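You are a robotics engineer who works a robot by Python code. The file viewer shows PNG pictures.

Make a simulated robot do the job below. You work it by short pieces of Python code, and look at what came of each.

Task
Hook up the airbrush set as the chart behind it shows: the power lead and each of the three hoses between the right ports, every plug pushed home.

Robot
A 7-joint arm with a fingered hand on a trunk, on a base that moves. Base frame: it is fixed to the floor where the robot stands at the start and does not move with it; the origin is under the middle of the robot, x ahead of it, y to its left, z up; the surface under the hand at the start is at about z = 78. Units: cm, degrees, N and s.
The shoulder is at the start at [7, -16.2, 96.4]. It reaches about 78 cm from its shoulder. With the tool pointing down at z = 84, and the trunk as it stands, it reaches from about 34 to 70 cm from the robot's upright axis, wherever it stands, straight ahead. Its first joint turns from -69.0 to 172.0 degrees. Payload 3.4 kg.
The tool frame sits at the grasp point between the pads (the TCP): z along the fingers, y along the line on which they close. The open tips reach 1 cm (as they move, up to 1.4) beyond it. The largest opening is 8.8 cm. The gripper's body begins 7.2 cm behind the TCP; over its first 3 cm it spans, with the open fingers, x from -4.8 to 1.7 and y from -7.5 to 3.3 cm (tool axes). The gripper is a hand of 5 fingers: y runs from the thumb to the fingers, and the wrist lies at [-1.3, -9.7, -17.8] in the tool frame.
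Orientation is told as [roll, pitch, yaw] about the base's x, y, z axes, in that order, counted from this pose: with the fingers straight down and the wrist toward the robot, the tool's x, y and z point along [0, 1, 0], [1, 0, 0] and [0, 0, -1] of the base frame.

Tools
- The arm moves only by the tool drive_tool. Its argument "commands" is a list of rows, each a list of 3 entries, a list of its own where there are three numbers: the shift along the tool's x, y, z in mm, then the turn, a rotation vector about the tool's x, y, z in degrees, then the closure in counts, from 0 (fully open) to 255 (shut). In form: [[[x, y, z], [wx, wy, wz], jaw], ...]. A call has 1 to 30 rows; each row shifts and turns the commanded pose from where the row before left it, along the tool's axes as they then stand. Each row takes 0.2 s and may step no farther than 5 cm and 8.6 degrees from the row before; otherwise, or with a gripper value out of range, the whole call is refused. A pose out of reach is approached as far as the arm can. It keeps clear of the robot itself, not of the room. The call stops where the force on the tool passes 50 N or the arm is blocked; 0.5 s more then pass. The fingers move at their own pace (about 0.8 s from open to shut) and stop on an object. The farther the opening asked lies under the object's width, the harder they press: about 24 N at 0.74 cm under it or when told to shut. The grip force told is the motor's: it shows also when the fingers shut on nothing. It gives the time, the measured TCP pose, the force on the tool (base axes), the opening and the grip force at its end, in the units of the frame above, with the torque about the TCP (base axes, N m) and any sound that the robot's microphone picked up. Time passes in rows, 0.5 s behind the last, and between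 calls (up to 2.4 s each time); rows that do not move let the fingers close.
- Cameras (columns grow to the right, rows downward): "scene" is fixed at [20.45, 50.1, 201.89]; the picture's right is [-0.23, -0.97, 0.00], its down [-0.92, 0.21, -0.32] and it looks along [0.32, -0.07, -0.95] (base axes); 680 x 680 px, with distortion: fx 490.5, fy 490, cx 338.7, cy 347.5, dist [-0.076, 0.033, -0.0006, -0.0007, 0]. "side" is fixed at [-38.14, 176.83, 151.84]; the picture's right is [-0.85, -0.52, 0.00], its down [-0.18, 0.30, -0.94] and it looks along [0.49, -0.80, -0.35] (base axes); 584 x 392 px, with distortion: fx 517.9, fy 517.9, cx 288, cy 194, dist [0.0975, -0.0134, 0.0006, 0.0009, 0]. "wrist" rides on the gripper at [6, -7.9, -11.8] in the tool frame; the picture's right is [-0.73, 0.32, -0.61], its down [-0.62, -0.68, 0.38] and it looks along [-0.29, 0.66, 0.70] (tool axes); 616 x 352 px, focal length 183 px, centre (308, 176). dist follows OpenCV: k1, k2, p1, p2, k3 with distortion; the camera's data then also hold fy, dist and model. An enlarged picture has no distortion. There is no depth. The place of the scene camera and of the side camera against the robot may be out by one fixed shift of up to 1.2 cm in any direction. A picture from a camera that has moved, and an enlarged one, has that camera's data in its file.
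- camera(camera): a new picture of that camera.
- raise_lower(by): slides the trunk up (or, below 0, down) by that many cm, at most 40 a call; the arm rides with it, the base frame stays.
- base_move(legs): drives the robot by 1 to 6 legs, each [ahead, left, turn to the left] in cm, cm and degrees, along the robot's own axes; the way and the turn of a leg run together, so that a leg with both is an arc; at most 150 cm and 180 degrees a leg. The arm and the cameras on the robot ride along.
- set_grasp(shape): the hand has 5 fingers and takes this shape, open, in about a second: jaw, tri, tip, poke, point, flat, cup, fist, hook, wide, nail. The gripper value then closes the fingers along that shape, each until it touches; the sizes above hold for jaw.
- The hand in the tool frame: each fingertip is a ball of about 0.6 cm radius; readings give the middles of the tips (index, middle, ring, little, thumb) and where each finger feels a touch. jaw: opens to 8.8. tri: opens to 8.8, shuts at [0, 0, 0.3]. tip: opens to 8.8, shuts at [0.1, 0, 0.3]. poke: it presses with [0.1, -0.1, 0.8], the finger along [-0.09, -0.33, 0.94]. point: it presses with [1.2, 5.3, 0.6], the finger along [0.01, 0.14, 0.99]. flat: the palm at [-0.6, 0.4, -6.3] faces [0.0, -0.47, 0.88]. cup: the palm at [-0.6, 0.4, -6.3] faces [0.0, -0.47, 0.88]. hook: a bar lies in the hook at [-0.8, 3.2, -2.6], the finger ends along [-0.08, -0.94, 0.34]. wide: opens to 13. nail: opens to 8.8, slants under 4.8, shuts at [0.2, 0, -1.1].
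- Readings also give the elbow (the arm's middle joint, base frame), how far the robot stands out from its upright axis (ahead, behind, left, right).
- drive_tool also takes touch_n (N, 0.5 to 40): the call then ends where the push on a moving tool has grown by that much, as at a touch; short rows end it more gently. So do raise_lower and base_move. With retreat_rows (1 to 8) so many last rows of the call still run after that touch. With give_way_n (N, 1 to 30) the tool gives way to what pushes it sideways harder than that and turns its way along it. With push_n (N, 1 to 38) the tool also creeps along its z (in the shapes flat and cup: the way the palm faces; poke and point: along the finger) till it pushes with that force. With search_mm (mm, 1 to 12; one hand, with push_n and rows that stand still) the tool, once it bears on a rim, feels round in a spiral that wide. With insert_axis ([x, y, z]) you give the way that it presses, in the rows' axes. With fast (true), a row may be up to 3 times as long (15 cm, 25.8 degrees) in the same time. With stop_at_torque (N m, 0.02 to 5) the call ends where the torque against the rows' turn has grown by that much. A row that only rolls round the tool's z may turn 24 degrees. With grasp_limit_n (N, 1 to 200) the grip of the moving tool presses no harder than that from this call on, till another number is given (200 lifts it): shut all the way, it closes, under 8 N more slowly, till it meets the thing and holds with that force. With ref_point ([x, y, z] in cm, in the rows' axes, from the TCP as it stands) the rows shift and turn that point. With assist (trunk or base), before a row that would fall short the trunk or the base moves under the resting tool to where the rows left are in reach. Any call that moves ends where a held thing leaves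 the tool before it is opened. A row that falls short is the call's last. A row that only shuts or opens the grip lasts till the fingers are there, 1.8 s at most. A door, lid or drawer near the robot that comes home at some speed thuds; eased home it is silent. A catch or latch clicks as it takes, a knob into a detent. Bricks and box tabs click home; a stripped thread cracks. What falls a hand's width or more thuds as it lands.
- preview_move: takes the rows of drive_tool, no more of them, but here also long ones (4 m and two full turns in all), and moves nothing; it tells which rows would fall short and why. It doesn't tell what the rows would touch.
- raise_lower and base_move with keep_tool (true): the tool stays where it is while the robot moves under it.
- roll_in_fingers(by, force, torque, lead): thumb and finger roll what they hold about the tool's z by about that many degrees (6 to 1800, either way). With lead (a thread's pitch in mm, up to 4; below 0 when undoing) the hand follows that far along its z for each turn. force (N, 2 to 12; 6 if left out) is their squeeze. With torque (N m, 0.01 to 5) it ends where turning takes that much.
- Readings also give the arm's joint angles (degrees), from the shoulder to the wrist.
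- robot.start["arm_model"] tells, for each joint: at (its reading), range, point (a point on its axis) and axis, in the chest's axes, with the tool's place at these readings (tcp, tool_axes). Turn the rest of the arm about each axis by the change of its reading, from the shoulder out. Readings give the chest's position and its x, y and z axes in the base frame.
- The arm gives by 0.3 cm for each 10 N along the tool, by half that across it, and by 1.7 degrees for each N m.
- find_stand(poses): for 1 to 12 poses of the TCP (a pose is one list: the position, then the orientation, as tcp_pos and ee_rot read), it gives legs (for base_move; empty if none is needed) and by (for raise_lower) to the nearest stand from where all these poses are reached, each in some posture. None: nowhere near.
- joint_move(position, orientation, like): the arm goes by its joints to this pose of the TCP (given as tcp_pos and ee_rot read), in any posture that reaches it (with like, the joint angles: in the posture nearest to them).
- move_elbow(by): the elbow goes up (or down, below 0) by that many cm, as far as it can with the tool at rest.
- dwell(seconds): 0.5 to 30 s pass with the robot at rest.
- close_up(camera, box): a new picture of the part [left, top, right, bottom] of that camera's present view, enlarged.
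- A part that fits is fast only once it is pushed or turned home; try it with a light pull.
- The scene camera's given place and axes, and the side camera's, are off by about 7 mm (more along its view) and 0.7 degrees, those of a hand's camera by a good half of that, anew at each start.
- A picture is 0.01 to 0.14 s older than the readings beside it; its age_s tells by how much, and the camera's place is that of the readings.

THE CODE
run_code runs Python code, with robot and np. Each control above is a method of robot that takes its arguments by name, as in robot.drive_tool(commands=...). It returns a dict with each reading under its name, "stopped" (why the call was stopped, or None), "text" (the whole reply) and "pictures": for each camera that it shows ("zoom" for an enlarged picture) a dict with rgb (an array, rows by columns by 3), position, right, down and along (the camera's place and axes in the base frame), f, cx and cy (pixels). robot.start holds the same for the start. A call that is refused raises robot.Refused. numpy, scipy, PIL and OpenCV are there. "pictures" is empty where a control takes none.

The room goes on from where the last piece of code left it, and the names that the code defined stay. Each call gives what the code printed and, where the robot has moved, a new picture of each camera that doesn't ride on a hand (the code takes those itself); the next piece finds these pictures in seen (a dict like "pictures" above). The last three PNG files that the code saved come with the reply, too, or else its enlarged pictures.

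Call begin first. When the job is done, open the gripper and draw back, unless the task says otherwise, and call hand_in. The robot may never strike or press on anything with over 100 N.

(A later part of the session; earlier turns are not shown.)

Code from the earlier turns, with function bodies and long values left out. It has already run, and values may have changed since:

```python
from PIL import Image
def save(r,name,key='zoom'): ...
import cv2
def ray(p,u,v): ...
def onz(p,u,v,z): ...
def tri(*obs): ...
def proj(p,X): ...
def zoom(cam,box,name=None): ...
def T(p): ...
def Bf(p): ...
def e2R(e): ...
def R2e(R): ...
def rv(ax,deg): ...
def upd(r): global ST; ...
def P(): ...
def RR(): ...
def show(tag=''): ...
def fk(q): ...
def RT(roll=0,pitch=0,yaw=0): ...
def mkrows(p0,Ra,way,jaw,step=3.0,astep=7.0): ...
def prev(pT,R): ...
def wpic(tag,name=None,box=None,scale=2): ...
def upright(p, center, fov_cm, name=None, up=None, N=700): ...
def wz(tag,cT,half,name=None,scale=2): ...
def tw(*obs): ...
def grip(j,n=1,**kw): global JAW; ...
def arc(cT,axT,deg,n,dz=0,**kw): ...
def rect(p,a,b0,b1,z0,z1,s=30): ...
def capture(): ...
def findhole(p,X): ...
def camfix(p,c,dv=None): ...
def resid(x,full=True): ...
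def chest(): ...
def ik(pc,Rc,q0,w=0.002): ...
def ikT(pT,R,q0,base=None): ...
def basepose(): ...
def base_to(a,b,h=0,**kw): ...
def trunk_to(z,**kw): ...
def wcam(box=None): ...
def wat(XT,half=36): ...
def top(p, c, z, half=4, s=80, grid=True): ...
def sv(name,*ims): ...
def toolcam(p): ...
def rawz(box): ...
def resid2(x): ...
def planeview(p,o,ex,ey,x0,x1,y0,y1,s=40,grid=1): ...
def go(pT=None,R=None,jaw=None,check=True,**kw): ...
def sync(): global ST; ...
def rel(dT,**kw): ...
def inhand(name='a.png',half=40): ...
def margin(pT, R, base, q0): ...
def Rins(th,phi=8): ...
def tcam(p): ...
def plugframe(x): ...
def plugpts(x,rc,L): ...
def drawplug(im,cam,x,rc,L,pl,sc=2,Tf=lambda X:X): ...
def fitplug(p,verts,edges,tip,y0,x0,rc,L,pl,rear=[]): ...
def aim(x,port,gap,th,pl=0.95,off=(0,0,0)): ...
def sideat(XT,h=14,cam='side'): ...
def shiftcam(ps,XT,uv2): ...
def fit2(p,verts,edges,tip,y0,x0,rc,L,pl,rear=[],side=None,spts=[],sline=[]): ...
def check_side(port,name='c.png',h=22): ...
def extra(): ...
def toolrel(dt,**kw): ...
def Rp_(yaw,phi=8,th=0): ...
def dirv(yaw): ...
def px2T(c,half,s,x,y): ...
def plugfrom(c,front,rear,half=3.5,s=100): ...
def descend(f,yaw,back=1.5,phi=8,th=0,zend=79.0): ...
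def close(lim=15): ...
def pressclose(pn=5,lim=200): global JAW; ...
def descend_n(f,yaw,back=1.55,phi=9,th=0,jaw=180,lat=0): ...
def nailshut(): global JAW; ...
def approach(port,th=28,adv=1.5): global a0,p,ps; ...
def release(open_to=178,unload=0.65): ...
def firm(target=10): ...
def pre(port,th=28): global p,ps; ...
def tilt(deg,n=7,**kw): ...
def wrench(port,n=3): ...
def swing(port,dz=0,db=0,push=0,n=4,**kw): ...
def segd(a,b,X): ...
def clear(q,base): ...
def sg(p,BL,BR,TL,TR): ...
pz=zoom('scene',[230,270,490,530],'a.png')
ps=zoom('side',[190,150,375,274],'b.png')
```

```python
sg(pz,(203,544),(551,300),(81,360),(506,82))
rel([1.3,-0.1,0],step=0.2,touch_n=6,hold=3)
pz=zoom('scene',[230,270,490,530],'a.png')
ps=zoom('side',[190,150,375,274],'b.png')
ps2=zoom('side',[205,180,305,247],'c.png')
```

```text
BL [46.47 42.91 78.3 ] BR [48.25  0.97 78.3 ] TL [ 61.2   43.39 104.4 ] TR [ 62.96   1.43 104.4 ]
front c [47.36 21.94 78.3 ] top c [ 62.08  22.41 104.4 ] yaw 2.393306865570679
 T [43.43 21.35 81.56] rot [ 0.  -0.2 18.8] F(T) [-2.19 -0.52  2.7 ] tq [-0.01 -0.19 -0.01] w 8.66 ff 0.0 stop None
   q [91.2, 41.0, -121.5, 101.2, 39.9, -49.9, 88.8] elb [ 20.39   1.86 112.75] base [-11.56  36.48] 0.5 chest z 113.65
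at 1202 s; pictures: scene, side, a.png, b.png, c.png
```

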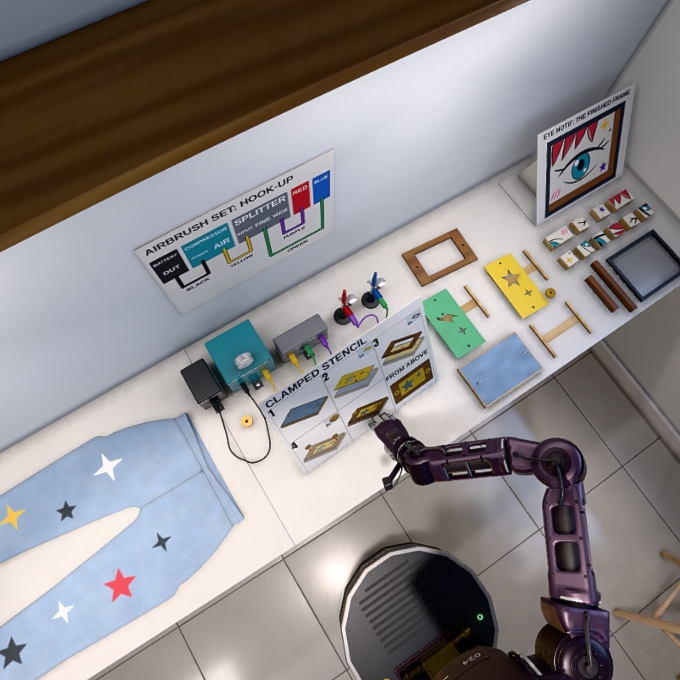

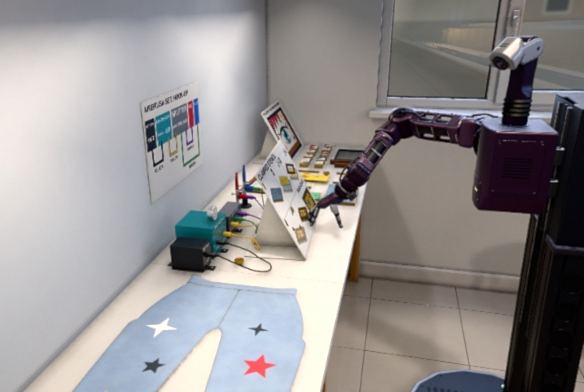

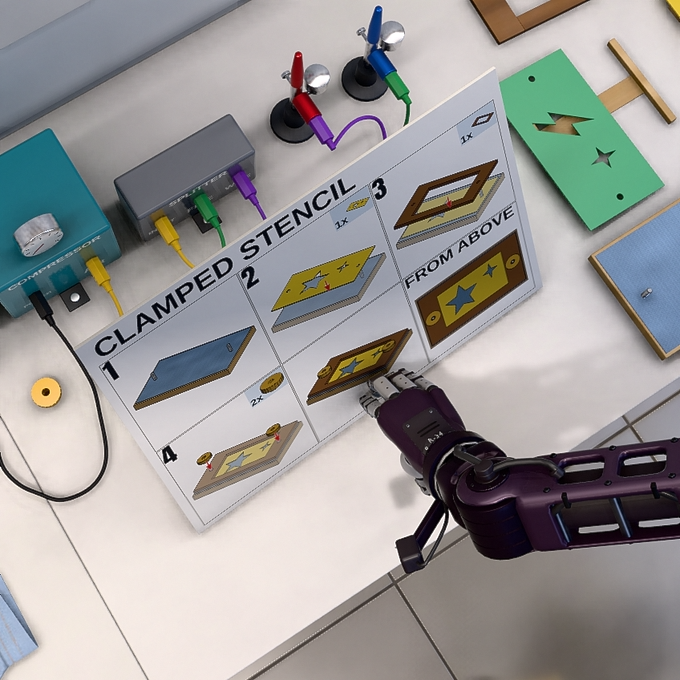

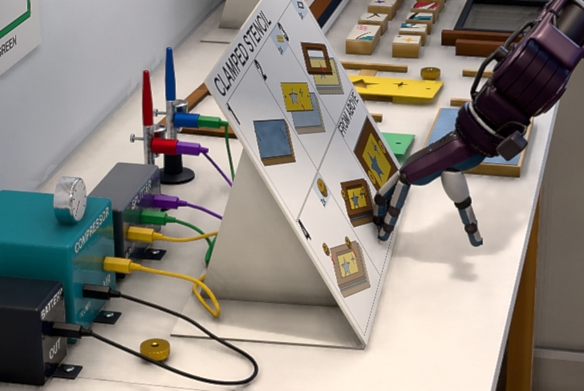

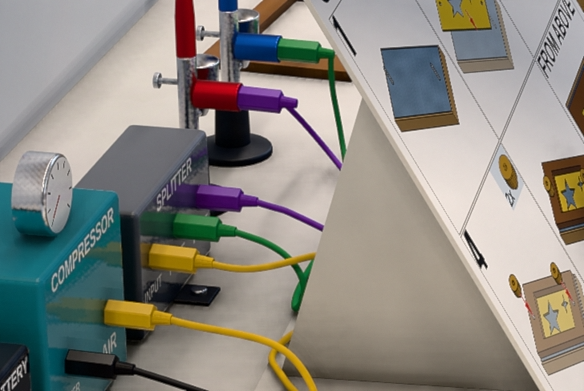

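```python
sg(pz,(195,532),(541,288),(74,347),(495,68))
rel([-3,0,0],step=0.4,hold=2)
pz=zoom('scene',[230,270,490,530],'a.png')
ps=zoom('side',[190,150,375,274],'b.png')
```

```text
BL [47.81 42.99 78.3 ] BR [49.8   1.09 78.3 ] TL [ 62.4   43.35 104.4 ] TR [ 64.51   1.46 104.4 ]
front c [48.81 22.04 78.3 ] top c [ 63.46  22.41 104.4 ] yaw 2.8834762314843365
 T [40.33 21.28 81.44] rot [ 0.   0.  18.8] F(T) [-0.19  0.07 -0.5 ] tq [-0.01  0.03  0.  ] w 8.72 ff 0.0 stop None
   q [90.6, 44.1, -121.0, 108.7, 36.3, -54.2, 91.9] elb [ 19.54   0.76 112.75] base [-11.56  36.48] 0.5 chest z 113.65
at 1204 s; pictures: scene, side, a.png, b.png
```

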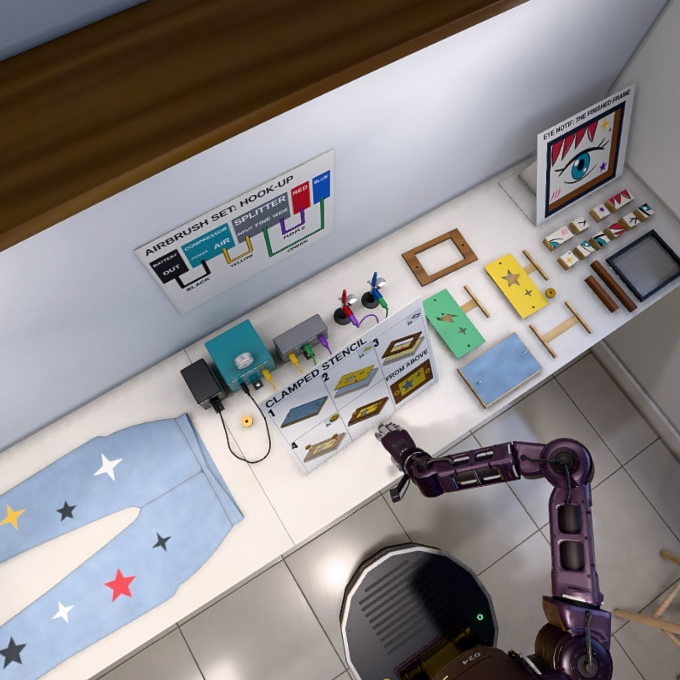

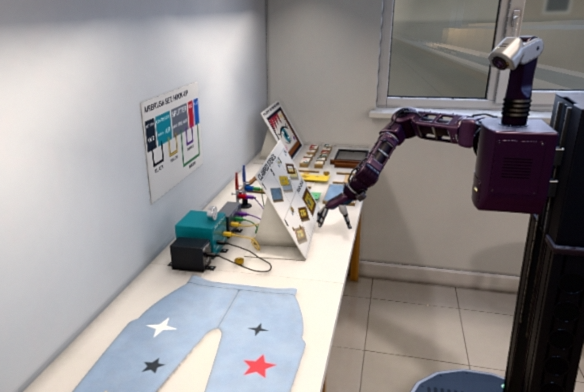

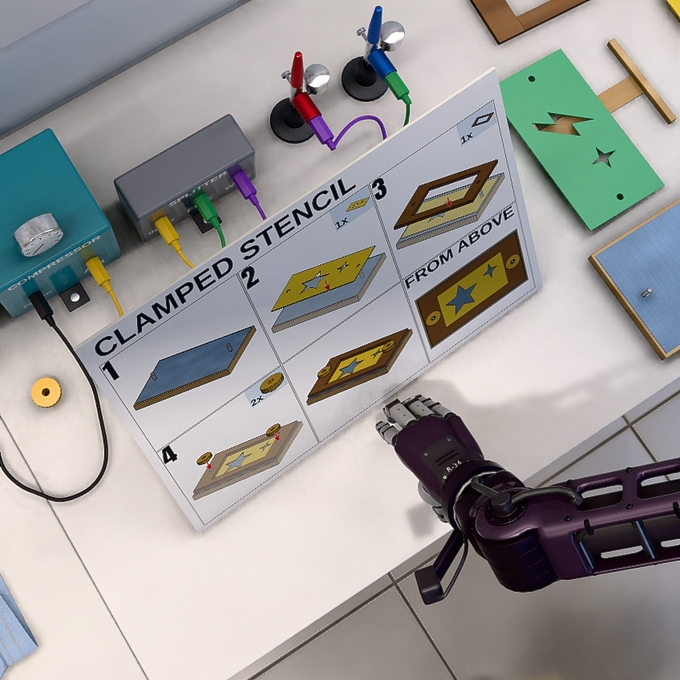

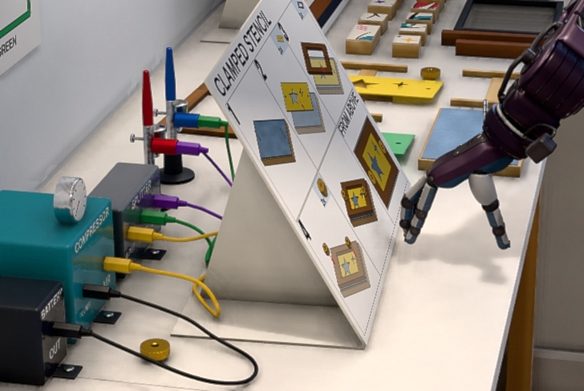

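```python
rel([-4,0,8],step=1.5,hold=1)
rel([-4,-2,10],step=2,hold=2)
robot.dwell(seconds=5)
p0=robot.start['pictures']['scene']['rgb']
p1=robot.camera(camera='scene')['pictures']['scene']['rgb']
def cr(im): return Image.fromarray(im).crop((150,180,680,520)).resize((1060,680),Image.LANCZOS)
W=Image.new('RGB',(1060,1360));W.paste(cr(p0),(0,0));W.paste(cr(p1),(0,680));W.save('a.png')
Image.blend(cr(p0),cr(p1),0.5).save('b.png')
```

```text
T [36.36 21.47 89.35] rot [ 0.  -0.1 18.8] F(T) [-0.6  0.1 -0.5] tq [-0.   -0.03  0.  ] w 8.72 ff 0.1 stop None
   q [100.7, 51.2, -117.6, 124.5, 44.7, -64.5, 89.1] elb [ 16.75  -2.17 116.37] base [-11.56  36.48] 0.5 chest z 113.65
 T [32.47 19.27 99.45] rot [ 0.   0.  18.8] F(T) [0.57 0.12 0.3 ] tq [-0.01 -0.01 -0.01] w 8.72 ff 0.0 stop None
   q [115.1, 61.0, -110.6, 134.8, 63.0, -73.4, 79.6] elb [ 11.89  -5.58 120.25] base [-11.56  36.48] 0.5 chest z 113.65
at 1212 s; pictures: scene, side, a.png, b.png
```

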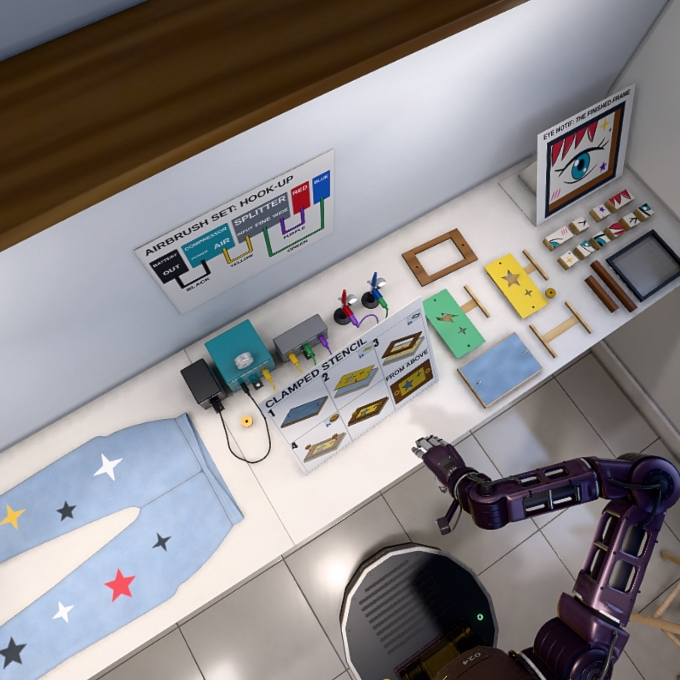

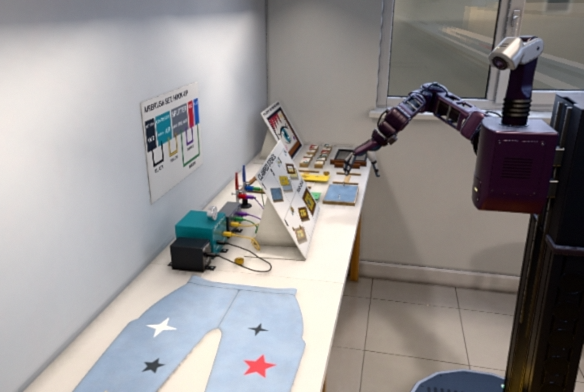

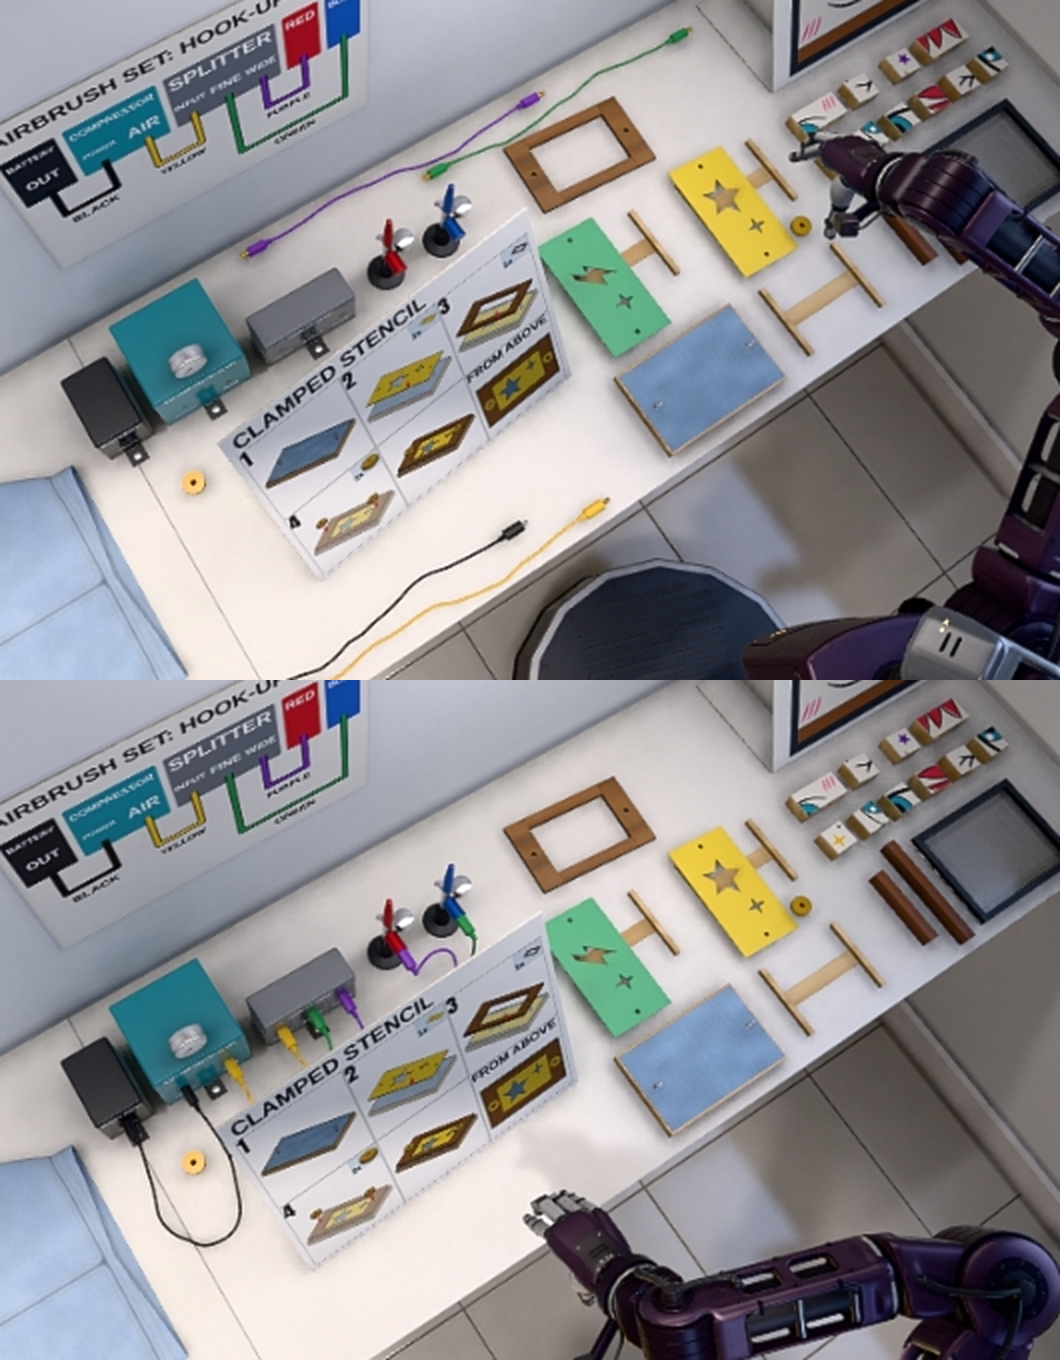

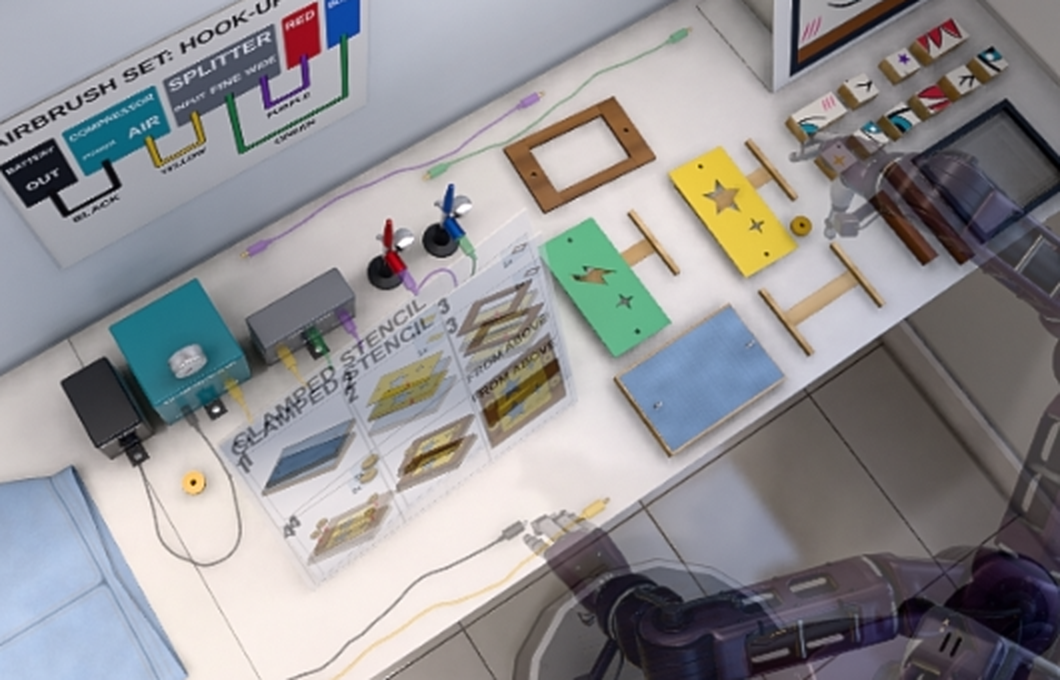

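```python
a=zoom('side',[190,215,270,269])['rgb'];b=zoom('side',[212,170,292,224])['rgb']
W=Image.new('RGB',(1168,1568))
W.paste(Image.fromarray(a).resize((1168,784),Image.LANCZOS),(0,0));W.paste(Image.fromarray(b).resize((1168,784),Image.LANCZOS),(0,784));W.save('a.png')
c=zoom('scene',[180,320,300,440])['rgb'];d=zoom('scene',[275,260,405,390])['rgb']
W=Image.new('RGB',(1360,680));W.paste(Image.fromarray(c),(0,0));W.paste(Image.fromarray(d),(680,0));W.save('b.png')
zoom('scene',[130,130,340,340],'c.png');
```

```text
at 1212 s; pictures: a.png, b.png, c.png
```

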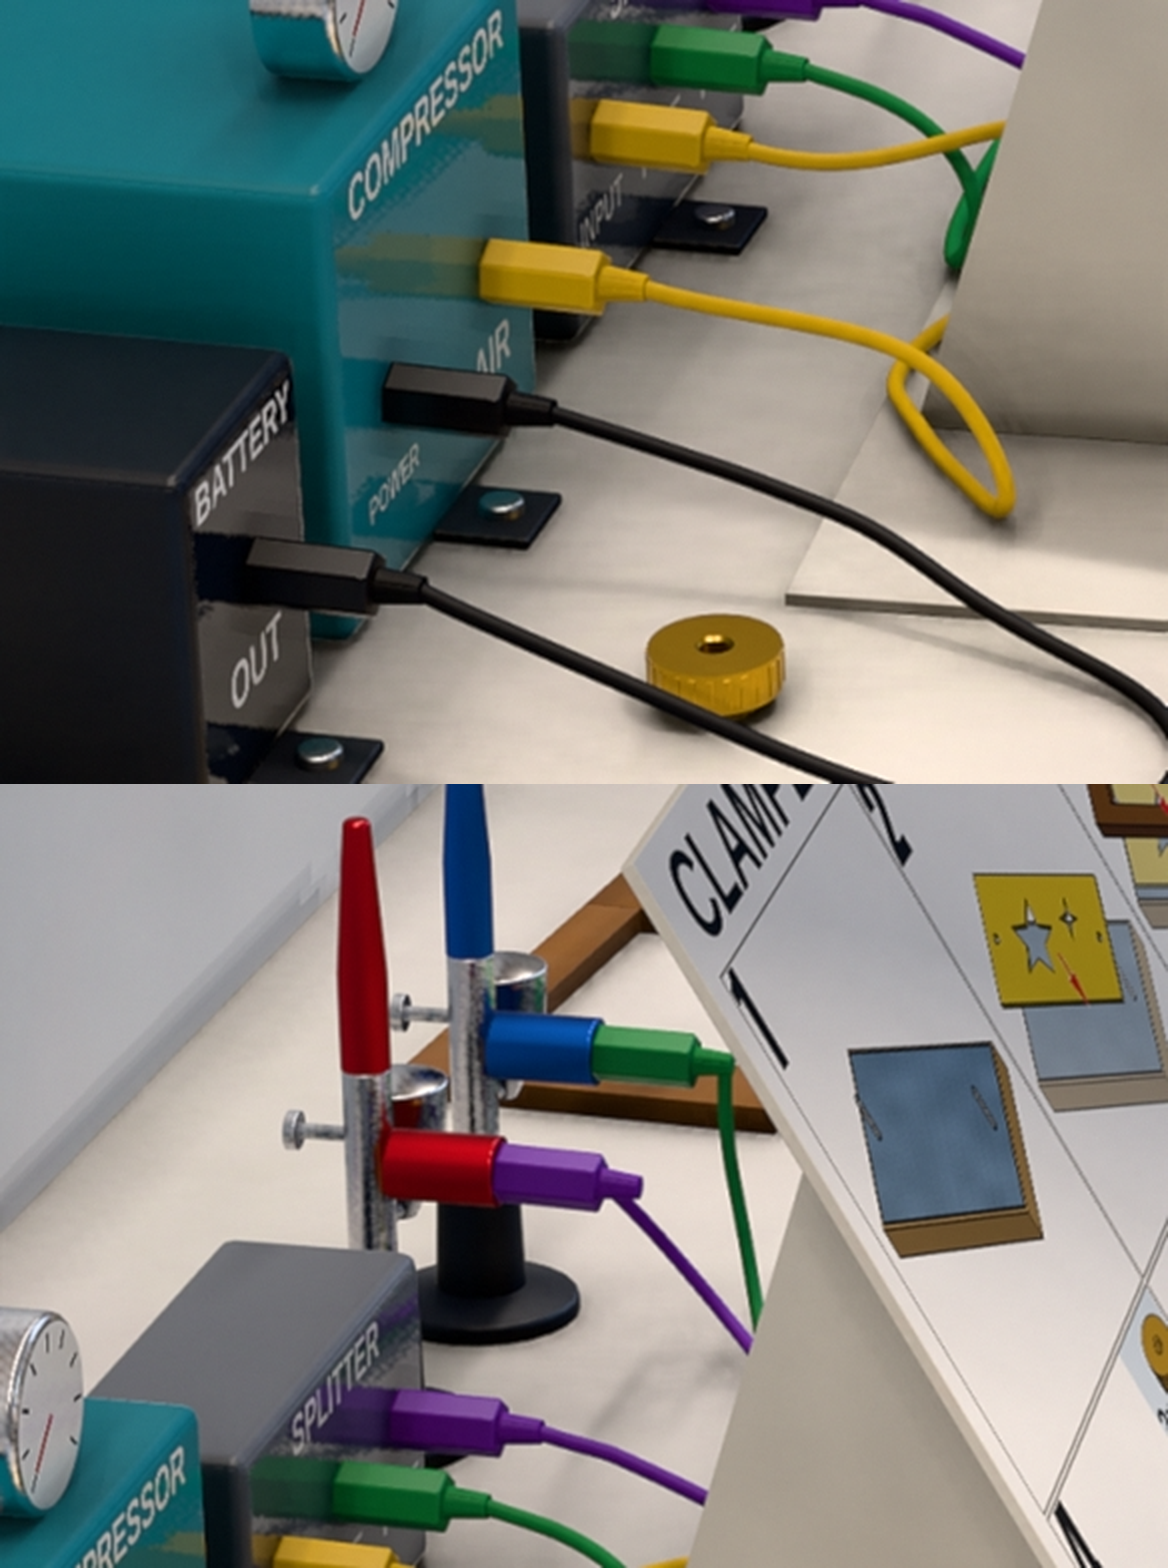

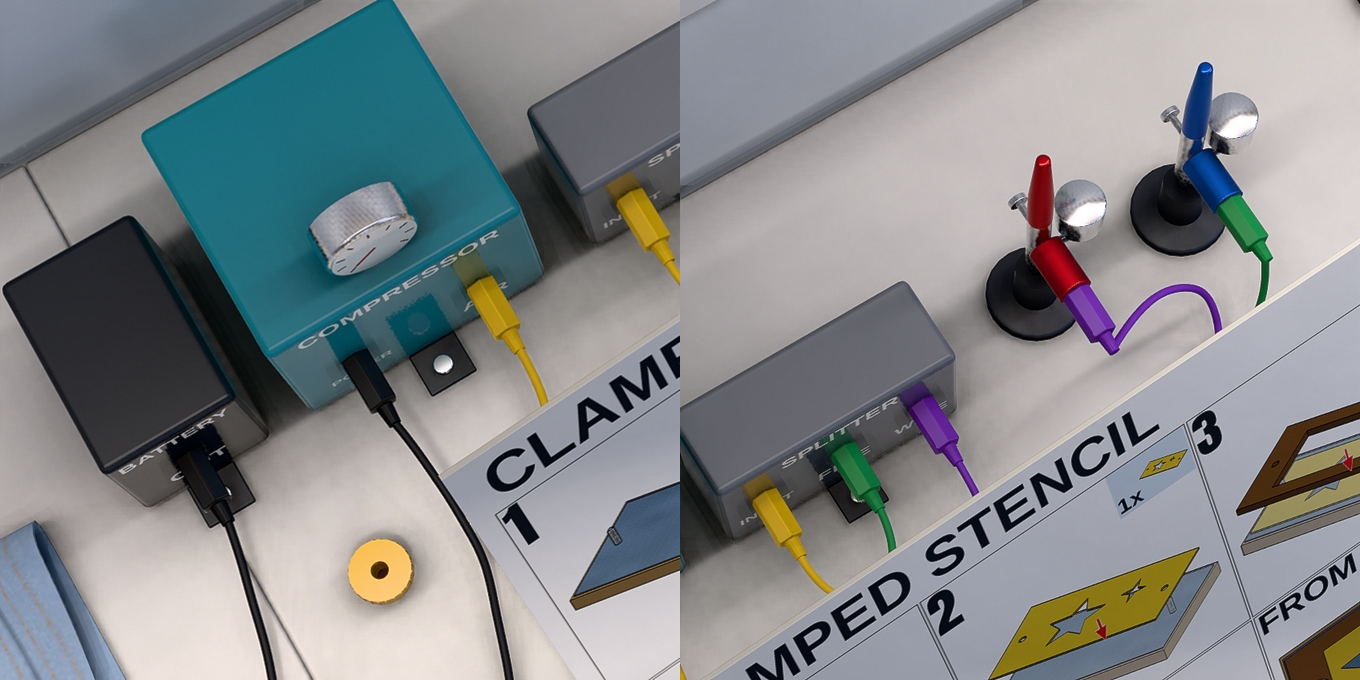

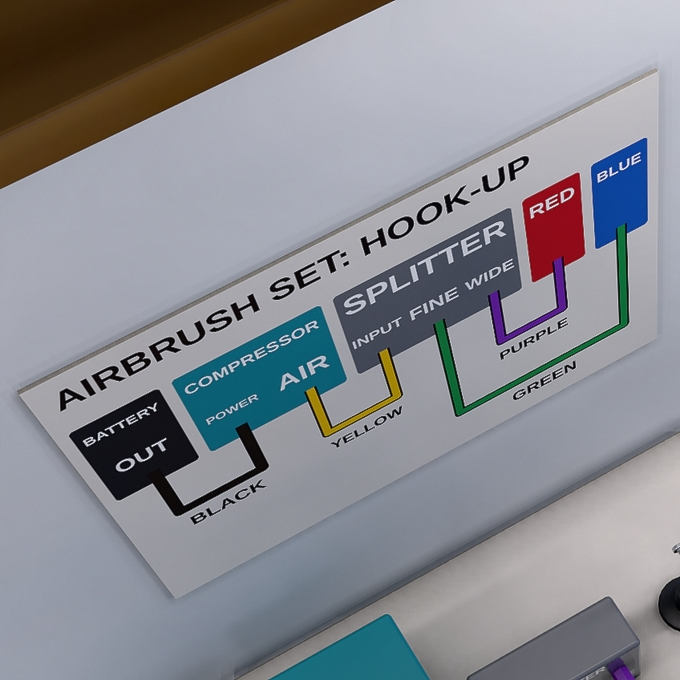

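Request:
hand_in()

```text
Handed in.
```

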